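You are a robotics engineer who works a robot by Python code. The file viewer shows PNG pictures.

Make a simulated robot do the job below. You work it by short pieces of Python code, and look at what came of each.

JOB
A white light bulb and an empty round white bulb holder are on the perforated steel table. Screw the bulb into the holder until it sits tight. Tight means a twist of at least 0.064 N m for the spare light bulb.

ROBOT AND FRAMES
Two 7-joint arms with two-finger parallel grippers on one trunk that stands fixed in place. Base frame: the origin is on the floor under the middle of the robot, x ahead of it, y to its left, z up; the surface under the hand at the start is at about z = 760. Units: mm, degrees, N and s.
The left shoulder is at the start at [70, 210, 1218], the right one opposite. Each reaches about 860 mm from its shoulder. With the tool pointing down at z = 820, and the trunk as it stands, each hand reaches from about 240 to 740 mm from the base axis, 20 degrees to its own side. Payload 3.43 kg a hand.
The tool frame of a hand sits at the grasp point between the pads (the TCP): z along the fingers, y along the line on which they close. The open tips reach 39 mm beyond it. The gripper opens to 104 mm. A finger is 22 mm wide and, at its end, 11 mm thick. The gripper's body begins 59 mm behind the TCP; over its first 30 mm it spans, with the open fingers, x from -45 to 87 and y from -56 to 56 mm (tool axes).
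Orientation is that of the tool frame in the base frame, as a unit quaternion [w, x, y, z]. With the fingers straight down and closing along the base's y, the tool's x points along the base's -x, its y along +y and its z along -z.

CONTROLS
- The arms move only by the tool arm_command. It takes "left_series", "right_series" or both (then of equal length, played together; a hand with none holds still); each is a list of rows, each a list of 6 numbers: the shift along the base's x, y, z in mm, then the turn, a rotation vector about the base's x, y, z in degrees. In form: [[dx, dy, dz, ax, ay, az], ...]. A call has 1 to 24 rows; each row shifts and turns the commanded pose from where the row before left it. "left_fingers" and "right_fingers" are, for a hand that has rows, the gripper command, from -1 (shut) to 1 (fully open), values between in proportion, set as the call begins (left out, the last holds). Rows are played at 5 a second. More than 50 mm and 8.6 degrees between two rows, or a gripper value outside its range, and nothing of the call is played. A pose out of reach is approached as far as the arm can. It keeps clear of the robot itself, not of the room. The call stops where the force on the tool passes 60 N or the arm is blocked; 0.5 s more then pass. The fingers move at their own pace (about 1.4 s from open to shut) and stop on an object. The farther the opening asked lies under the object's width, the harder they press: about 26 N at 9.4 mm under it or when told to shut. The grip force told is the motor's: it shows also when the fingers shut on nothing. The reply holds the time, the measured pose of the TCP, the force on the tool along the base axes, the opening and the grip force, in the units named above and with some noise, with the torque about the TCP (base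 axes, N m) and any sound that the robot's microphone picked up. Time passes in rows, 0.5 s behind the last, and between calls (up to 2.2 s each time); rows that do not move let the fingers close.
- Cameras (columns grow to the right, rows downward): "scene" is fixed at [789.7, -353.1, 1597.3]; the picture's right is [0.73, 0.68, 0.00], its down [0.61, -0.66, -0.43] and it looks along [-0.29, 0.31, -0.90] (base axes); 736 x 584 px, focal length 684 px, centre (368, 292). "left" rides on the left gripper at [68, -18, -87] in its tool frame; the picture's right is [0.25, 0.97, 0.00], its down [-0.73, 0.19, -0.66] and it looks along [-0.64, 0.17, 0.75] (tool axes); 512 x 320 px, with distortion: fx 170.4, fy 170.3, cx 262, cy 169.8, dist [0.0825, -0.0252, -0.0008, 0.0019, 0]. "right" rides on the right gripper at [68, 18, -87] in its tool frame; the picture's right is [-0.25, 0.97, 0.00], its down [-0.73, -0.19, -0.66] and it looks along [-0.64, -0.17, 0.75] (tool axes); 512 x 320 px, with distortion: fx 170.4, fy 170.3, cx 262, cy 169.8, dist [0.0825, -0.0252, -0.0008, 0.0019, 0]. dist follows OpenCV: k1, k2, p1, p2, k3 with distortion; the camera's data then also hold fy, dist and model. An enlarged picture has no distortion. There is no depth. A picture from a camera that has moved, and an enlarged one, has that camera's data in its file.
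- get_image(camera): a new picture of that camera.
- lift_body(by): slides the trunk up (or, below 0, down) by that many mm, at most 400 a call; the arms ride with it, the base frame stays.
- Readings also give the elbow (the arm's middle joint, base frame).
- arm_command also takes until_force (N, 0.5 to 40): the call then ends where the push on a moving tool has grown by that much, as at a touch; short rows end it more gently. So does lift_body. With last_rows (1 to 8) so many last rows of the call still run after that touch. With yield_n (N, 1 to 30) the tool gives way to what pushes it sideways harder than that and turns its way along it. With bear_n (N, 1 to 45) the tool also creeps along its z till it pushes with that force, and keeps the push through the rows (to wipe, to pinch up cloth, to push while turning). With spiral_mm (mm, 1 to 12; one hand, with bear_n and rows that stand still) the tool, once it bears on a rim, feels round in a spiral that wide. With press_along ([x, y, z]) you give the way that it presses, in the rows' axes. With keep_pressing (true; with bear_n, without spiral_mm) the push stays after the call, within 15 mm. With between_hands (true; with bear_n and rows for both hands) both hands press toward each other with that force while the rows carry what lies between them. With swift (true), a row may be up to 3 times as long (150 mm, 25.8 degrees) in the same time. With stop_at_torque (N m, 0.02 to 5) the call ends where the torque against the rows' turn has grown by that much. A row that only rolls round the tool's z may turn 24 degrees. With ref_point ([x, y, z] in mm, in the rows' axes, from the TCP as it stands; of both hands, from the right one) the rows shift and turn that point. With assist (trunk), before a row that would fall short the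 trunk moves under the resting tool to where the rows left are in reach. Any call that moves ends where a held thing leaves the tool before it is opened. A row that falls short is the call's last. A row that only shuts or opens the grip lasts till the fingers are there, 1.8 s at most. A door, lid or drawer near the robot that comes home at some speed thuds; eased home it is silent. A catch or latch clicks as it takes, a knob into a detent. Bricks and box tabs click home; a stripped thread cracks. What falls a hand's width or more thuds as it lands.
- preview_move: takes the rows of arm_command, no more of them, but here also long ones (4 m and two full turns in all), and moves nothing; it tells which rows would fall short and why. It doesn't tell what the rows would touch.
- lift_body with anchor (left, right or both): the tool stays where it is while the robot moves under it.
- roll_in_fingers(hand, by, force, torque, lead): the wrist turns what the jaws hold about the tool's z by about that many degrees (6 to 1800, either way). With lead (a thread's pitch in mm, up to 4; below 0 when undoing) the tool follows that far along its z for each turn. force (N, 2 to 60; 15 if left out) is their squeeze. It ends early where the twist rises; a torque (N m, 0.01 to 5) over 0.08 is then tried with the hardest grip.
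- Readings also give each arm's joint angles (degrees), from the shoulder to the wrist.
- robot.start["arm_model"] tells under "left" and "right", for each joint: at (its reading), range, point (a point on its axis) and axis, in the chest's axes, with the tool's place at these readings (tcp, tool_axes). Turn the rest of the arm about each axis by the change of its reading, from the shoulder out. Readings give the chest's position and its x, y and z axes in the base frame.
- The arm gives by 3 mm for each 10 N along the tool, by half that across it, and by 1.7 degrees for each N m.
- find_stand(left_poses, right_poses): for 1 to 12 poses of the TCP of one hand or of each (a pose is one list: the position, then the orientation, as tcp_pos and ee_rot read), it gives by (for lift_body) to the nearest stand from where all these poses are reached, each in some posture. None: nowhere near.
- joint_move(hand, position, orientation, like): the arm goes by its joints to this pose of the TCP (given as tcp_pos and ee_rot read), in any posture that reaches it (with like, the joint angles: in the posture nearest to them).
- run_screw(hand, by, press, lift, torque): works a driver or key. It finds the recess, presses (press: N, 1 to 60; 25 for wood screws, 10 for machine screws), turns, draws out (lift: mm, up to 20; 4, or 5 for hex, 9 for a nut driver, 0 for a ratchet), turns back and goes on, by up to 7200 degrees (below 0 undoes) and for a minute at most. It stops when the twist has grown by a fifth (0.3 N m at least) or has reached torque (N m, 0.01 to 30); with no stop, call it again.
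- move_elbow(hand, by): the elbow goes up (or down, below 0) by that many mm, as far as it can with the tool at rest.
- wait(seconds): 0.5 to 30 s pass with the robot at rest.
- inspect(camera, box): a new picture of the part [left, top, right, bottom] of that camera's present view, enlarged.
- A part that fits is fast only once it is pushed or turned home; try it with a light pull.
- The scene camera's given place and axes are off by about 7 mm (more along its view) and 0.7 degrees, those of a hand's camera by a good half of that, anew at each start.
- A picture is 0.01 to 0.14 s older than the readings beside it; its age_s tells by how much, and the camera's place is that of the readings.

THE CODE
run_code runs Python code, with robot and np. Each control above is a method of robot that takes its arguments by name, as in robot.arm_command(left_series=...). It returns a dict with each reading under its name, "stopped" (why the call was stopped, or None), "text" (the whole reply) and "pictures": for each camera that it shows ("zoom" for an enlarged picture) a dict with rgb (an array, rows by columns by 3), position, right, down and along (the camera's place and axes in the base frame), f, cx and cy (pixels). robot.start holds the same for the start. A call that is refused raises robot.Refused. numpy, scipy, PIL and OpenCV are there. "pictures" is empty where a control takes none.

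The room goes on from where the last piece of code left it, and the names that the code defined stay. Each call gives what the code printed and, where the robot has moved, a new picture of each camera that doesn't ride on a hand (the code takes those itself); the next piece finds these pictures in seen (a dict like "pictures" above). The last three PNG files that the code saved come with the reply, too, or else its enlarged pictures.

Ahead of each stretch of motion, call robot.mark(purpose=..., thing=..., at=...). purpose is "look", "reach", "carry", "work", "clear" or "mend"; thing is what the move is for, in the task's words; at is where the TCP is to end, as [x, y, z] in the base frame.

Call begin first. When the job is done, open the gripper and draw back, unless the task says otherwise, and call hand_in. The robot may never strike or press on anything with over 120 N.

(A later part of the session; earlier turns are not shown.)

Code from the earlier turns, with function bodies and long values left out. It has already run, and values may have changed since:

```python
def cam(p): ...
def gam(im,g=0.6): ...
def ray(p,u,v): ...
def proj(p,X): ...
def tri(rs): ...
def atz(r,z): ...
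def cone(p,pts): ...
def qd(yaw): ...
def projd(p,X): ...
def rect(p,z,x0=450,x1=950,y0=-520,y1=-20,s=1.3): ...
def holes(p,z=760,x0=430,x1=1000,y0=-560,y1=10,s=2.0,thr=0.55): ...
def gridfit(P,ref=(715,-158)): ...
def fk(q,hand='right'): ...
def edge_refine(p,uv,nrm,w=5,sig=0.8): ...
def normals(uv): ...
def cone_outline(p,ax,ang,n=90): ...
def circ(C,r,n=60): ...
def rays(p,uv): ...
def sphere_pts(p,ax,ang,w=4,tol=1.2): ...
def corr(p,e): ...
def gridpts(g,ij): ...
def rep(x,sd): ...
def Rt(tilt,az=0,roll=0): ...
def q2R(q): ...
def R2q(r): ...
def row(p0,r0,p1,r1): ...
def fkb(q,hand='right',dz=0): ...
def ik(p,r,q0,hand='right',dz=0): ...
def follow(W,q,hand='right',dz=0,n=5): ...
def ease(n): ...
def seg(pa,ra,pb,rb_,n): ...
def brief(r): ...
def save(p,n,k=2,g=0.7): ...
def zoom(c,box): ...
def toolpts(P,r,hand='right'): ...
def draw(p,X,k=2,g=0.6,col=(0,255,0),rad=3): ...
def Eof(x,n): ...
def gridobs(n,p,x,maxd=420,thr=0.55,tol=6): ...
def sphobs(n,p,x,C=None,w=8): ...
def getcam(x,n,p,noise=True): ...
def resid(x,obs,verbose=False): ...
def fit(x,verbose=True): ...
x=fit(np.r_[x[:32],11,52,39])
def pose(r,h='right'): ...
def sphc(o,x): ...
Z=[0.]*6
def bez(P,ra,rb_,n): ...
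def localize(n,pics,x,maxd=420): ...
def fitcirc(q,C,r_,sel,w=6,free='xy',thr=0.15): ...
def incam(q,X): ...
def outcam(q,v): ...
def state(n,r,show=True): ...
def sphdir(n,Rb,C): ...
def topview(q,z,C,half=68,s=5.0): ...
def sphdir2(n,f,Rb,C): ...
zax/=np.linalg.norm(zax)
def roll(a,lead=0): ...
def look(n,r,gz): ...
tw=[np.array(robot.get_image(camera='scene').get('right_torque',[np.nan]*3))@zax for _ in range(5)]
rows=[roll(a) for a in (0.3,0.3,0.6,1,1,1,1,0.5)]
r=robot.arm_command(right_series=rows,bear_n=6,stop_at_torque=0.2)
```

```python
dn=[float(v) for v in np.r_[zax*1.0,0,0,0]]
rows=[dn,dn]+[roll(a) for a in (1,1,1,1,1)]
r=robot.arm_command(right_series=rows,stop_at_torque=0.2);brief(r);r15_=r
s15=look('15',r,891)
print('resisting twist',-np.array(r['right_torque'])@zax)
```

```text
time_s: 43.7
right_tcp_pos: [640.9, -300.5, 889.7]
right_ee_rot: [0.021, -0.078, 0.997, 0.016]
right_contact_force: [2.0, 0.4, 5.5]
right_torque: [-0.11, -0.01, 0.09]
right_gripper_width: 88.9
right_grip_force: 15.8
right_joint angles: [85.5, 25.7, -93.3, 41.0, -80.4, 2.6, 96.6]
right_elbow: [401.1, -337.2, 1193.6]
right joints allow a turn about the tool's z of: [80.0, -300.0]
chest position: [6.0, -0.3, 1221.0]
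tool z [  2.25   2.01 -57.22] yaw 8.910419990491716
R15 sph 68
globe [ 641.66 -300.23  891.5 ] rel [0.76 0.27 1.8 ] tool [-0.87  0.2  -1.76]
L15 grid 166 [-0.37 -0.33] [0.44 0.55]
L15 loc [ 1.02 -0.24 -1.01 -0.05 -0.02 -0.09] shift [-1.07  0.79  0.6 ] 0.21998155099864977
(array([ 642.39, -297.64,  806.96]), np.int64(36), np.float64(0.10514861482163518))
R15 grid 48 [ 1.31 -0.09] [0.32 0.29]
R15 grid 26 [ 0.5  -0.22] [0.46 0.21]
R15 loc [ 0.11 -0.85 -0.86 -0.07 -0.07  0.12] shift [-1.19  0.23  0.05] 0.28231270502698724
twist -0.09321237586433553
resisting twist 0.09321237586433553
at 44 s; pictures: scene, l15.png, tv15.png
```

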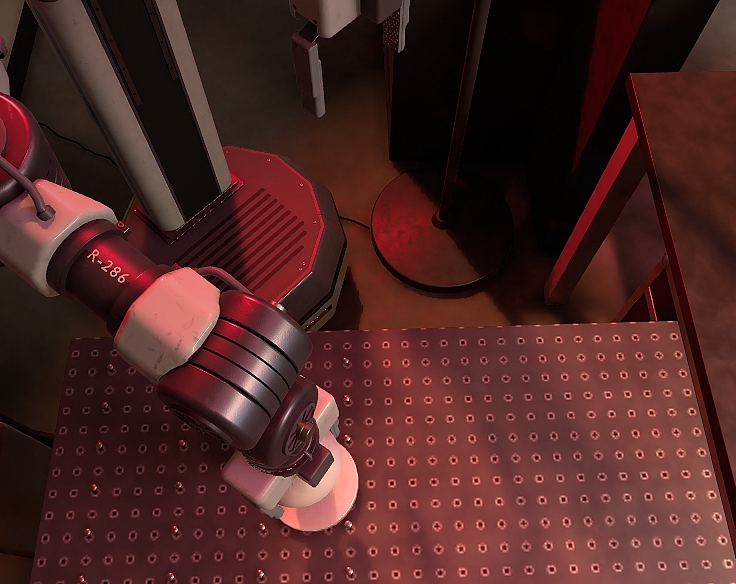

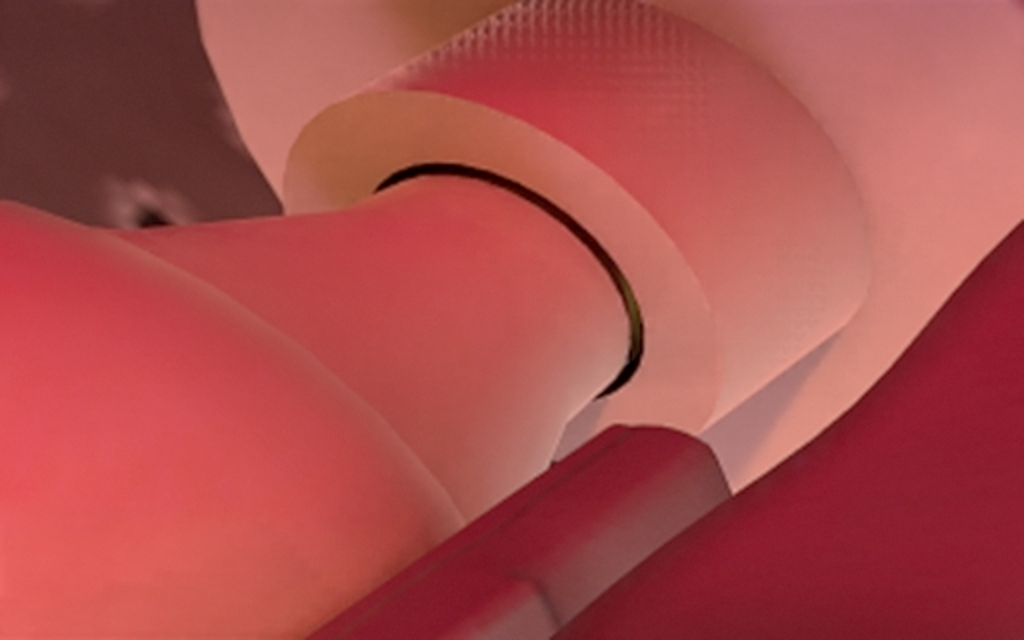

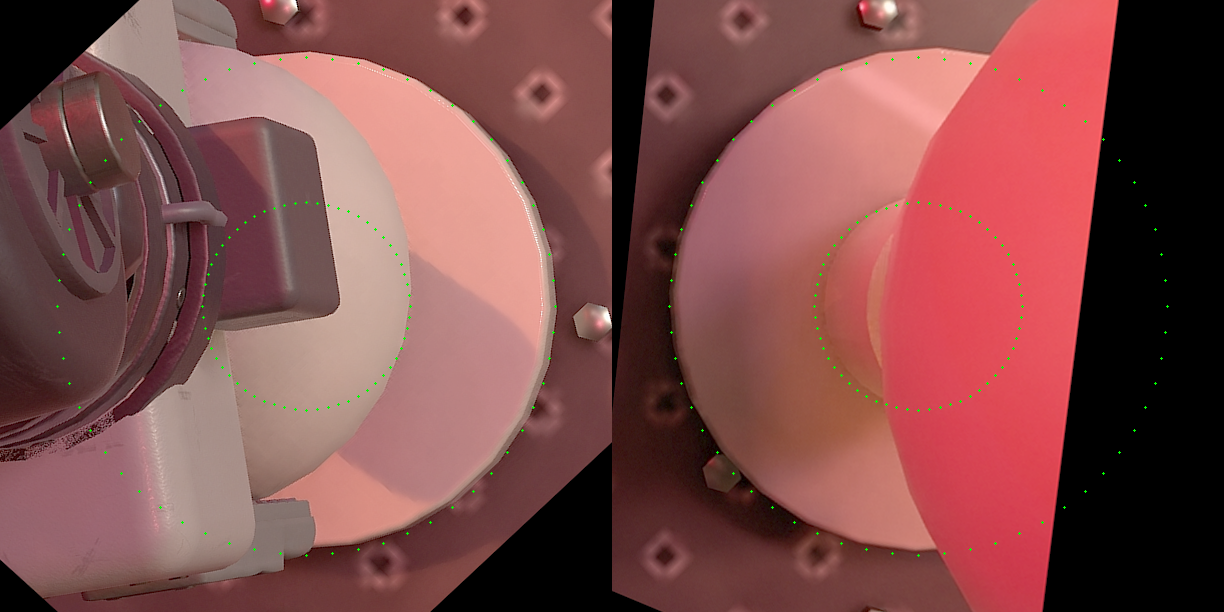

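```python
T=[]
for i in range(4):
    r=robot.wait(seconds=0.5);T.append(r['right_torque']);print(r['time_s'],r['right_torque'],r['right_contact_force'])
print(-np.array(T)@zax,(-np.array(T)@zax).mean())
```

```text
44.2 [-0.1, -0.05, 0.09] [1.5, 0.8, 4.9]
44.7 [-0.13, -0.05, 0.1] [1.7, -0.3, 3.9]
45.2 [-0.15, 0.01, 0.07] [0.8, 0.4, 5.5]
45.7 [-0.05, 0.0, 0.05] [1.4, 0.2, 4.2]
[0.09 0.11 0.07 0.05] 0.08104816954015621
at 46 s; pictures: scene
```

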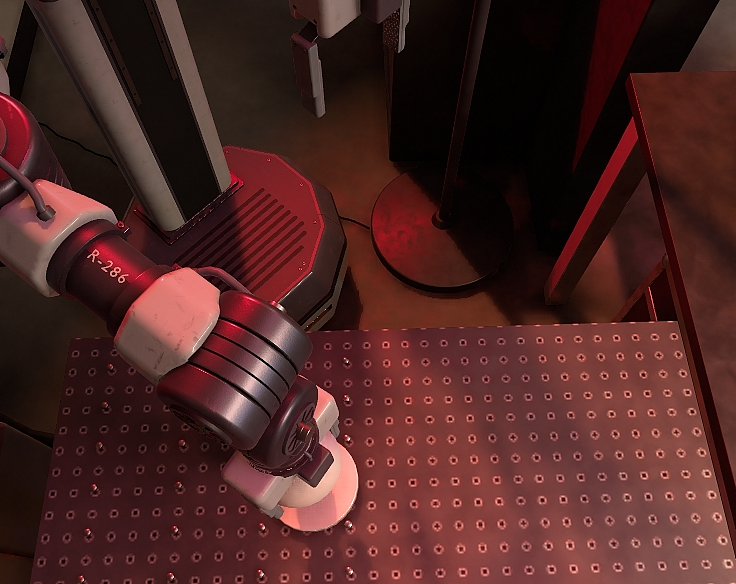

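```python
rows=[roll(2,3.6) for _ in range(5)];rows[0][2]-=0.4
r=robot.arm_command(right_series=rows,stop_at_torque=0.13);brief(r);r16_=r
T=[r['right_torque']]
for i in range(2):
    w=robot.wait(seconds=0.5);T.append(w['right_torque'])
print(-np.array(T)@zax)
s16=look('16',r,891)
```

```text
time_s: 47.8
right_tcp_pos: [641.4, -301.5, 889.4]
right_ee_rot: [0.019, 0.009, 1.0, 0.016]
right_contact_force: [0.2, 0.4, 2.1]
right_torque: [0.01, 0.06, 0.01]
right_gripper_width: 88.1
right_grip_force: 15.4
right_joint angles: [88.0, 25.7, -102.0, 44.2, -76.7, 8.5, 110.8]
right_elbow: [401.8, -338.2, 1198.4]
right joints allow a turn about the tool's z of: [70.0, -310.0]
chest position: [6.6, -0.6, 1221.3]
stopped in row 5 (right hand): the torque grew by the amount asked; the commanded pose is now the measured one
[ 0.01 -0.02  0.03]
tool z [  2.19   1.81 -57.23] yaw -1.0662351093569724
R16 sph 61
globe [ 641.16 -300.83  891.17] rel [-0.24  0.67  1.77] tool [ 0.19  0.72 -1.76]
L16 grid 170 [-0.66 -0.15] [0.47 0.58]
L16 loc [ 0.82 -0.11 -0.96 -0.05 -0.02 -0.1 ] shift [-0.89  0.63  0.64] 0.22776679035450004
(array([ 643.31, -298.07,  806.96]), np.int64(40), np.float64(0.12241634685469727))
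R16 grid 49 [ 0.46 -0.3 ] [0.31 0.27]
R16 grid 25 [-0.45 -0.71] [0.24 0.26]
R16 loc [ 0.78  0.5  -0.38  0.1  -0.11  0.12] shift [0.31 0.7  0.65] 0.20870619037286597
twist -0.00783605256751295
at 49 s; pictures: scene, l16.png, tv16.png
```

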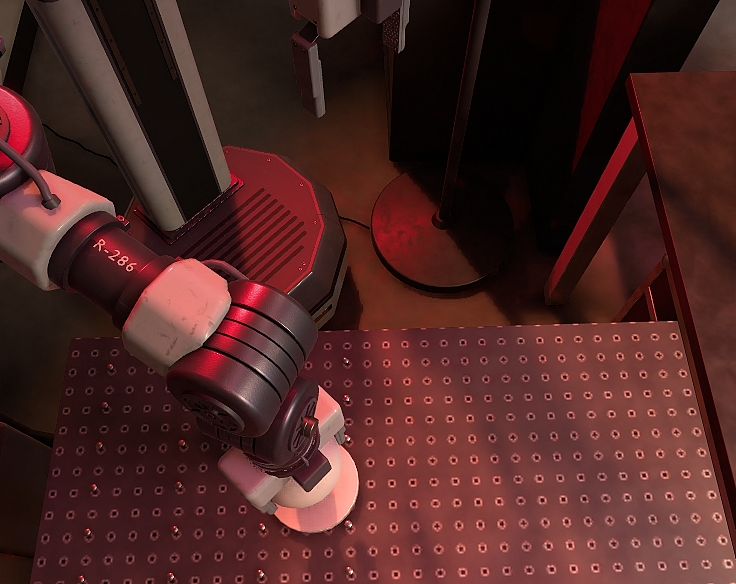

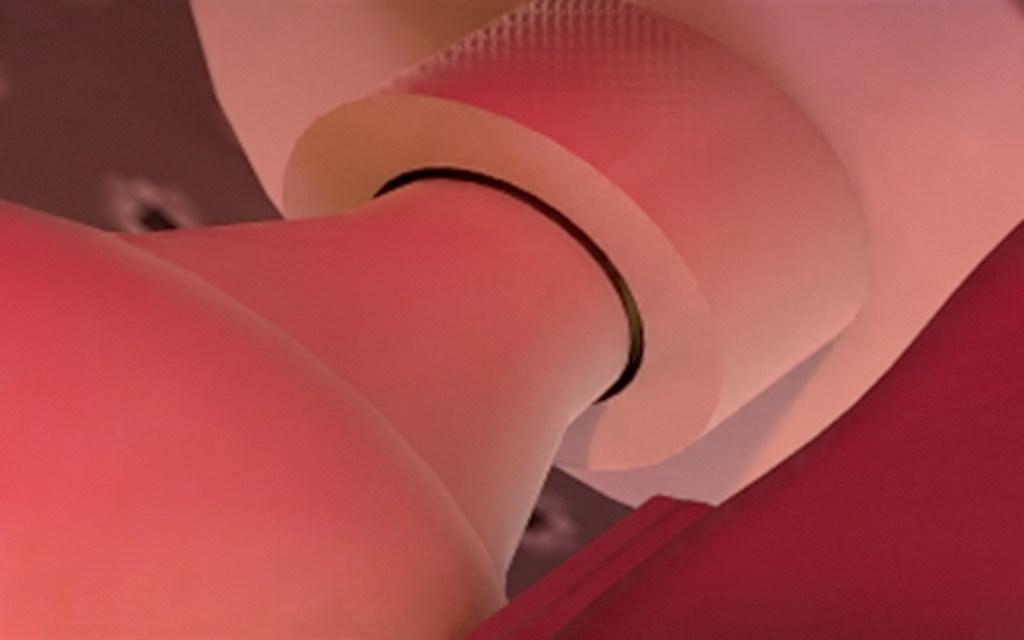

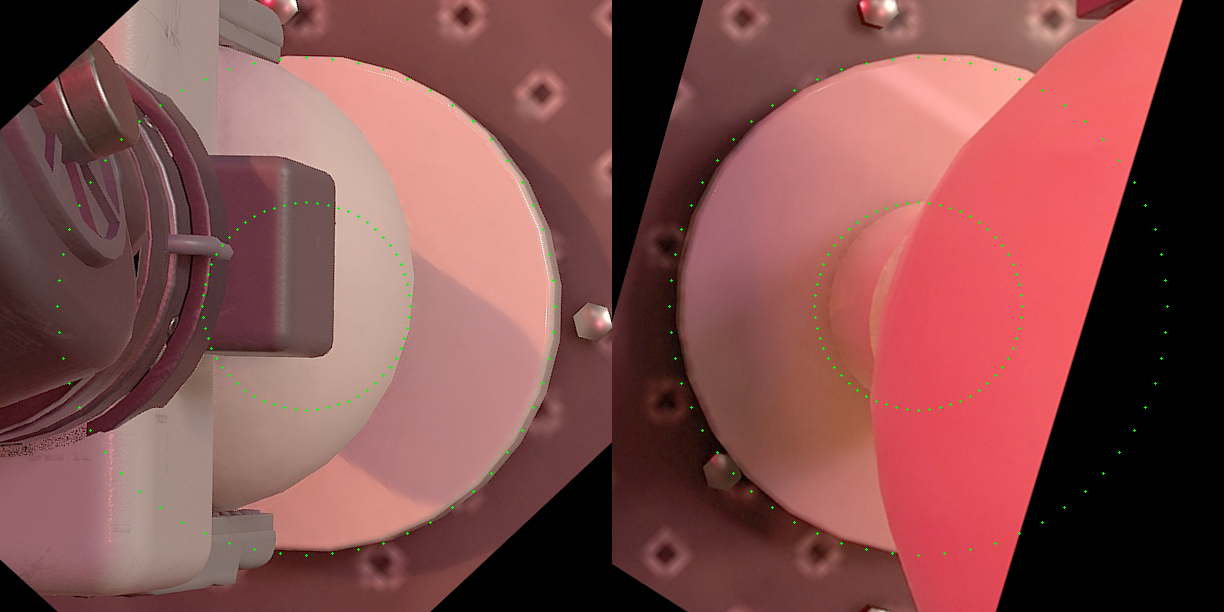

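```python
pm,rm=pose(r16_)
end=pm+[-85,25,150]
rows,pts=bez([pm,pm-zax*110,pm-zax*150,end],rm,rm,10);print(pts-pm)
print(robot.preview_move(right_series=rows)['text'])
robot.mark(purpose='clear',thing='light bulb',at=[float(v) for v in end])
r=robot.arm_command(right_series=[Z]+rows,right_fingers=1);brief(r)
save(zoom('scene',[225,385,395,550]),'end_s',1)
save(zoom('left',[70,85,160,200]),'end_l')
Re=zoom('right',[190,80,330,220]);save(Re,'end_r')
o=sphobs('R17',Re,x,np.array([641,-300,891.]),w=10);print(sphc(o,x))
```

```text
[[  0.     0.     0.  ]
 [ -0.57  -0.63  20.25]
 [ -1.51  -1.32  45.37]
 [ -3.33  -1.74  71.62]
 [ -6.9   -1.44  95.91]
 [-13.26   0.06 116.17]
 [-23.22   3.09 131.36]
 [-36.89   7.69 141.43]
 [-53.34  13.5  147.07]
 [-70.42  19.67 149.48]
 [-85.    25.   150.  ]]
every row is in reach
time_s: 52.7
right_tcp_pos: [555.4, -277.1, 1037.9]
right_ee_rot: [0.021, 0.009, 1.0, 0.015]
right_contact_force: [-0.3, 0.4, -0.2]
right_torque: [0.0, -0.01, 0.01]
right_gripper_width: 103.4
right_grip_force: 0.1
right_joint angles: [118.8, 36.7, -122.4, 90.8, -72.2, 21.4, 142.7]
right_elbow: [341.0, -398.1, 1350.3]
right joints allow a turn about the tool's z of: [30.0, -320.0]
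chest position: [6.1, -0.9, 1220.8]
R17 sph 72
[ 642.55 -300.51  892.72]
at 53 s; pictures: scene, end_s.png, end_l.png, end_r.png
```

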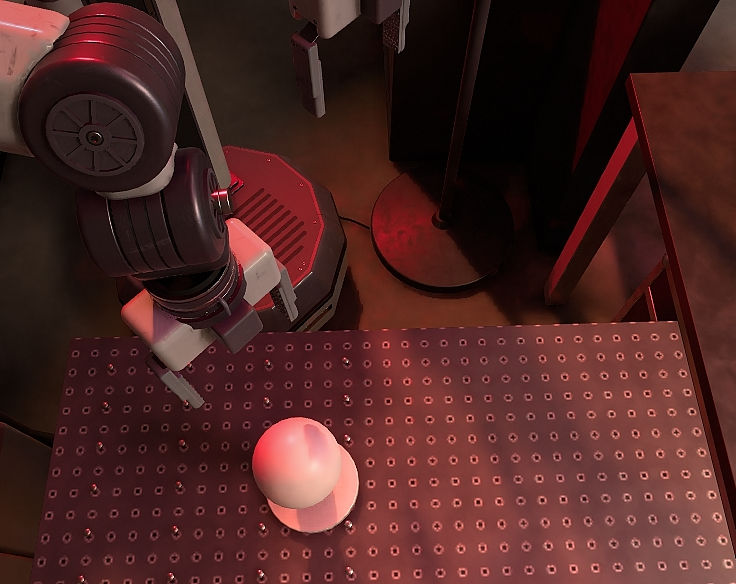

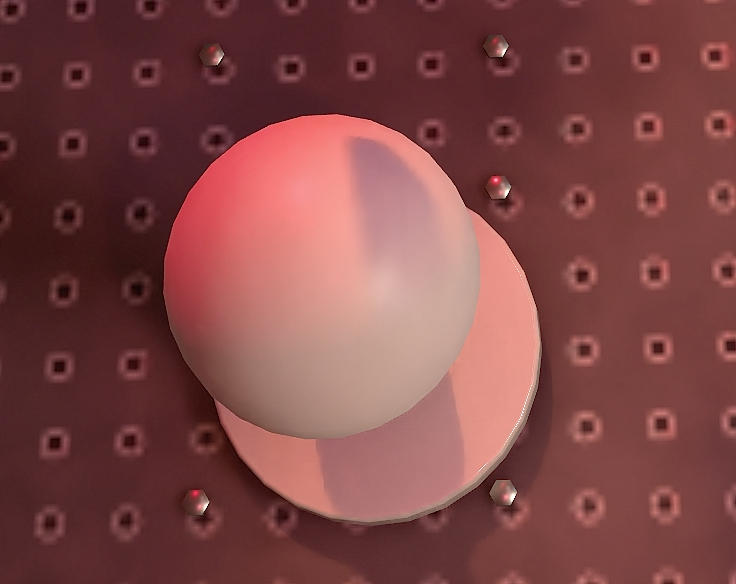

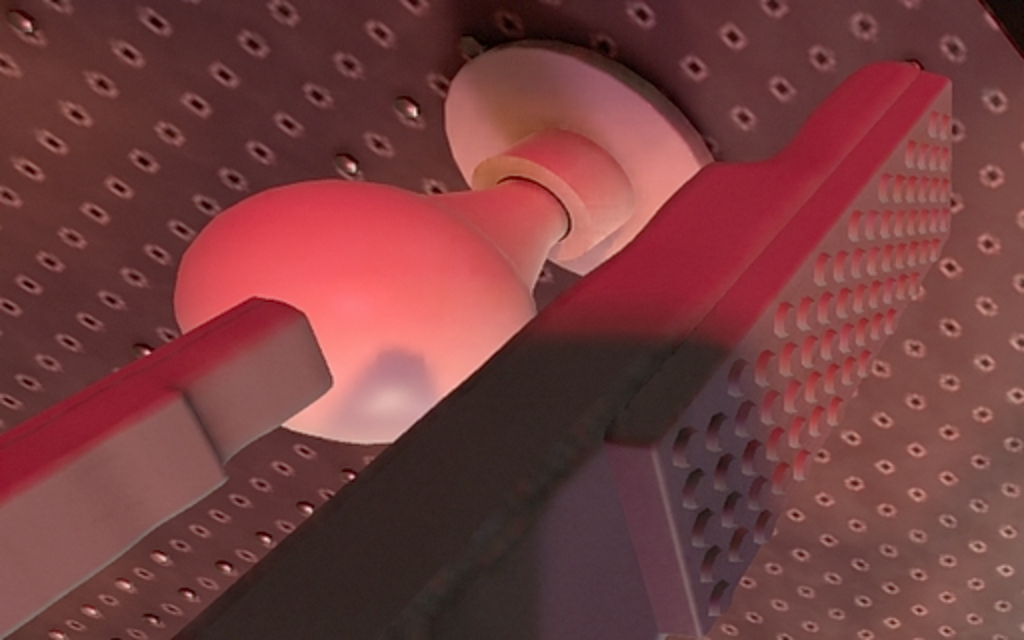

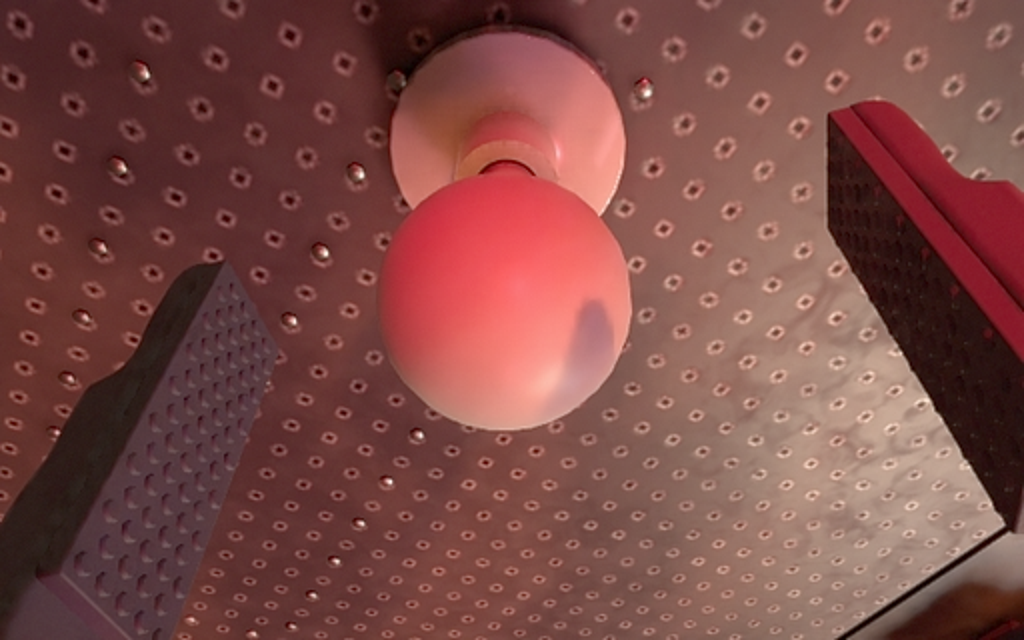

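Request:
hand_in()

```text
Handed in.
```

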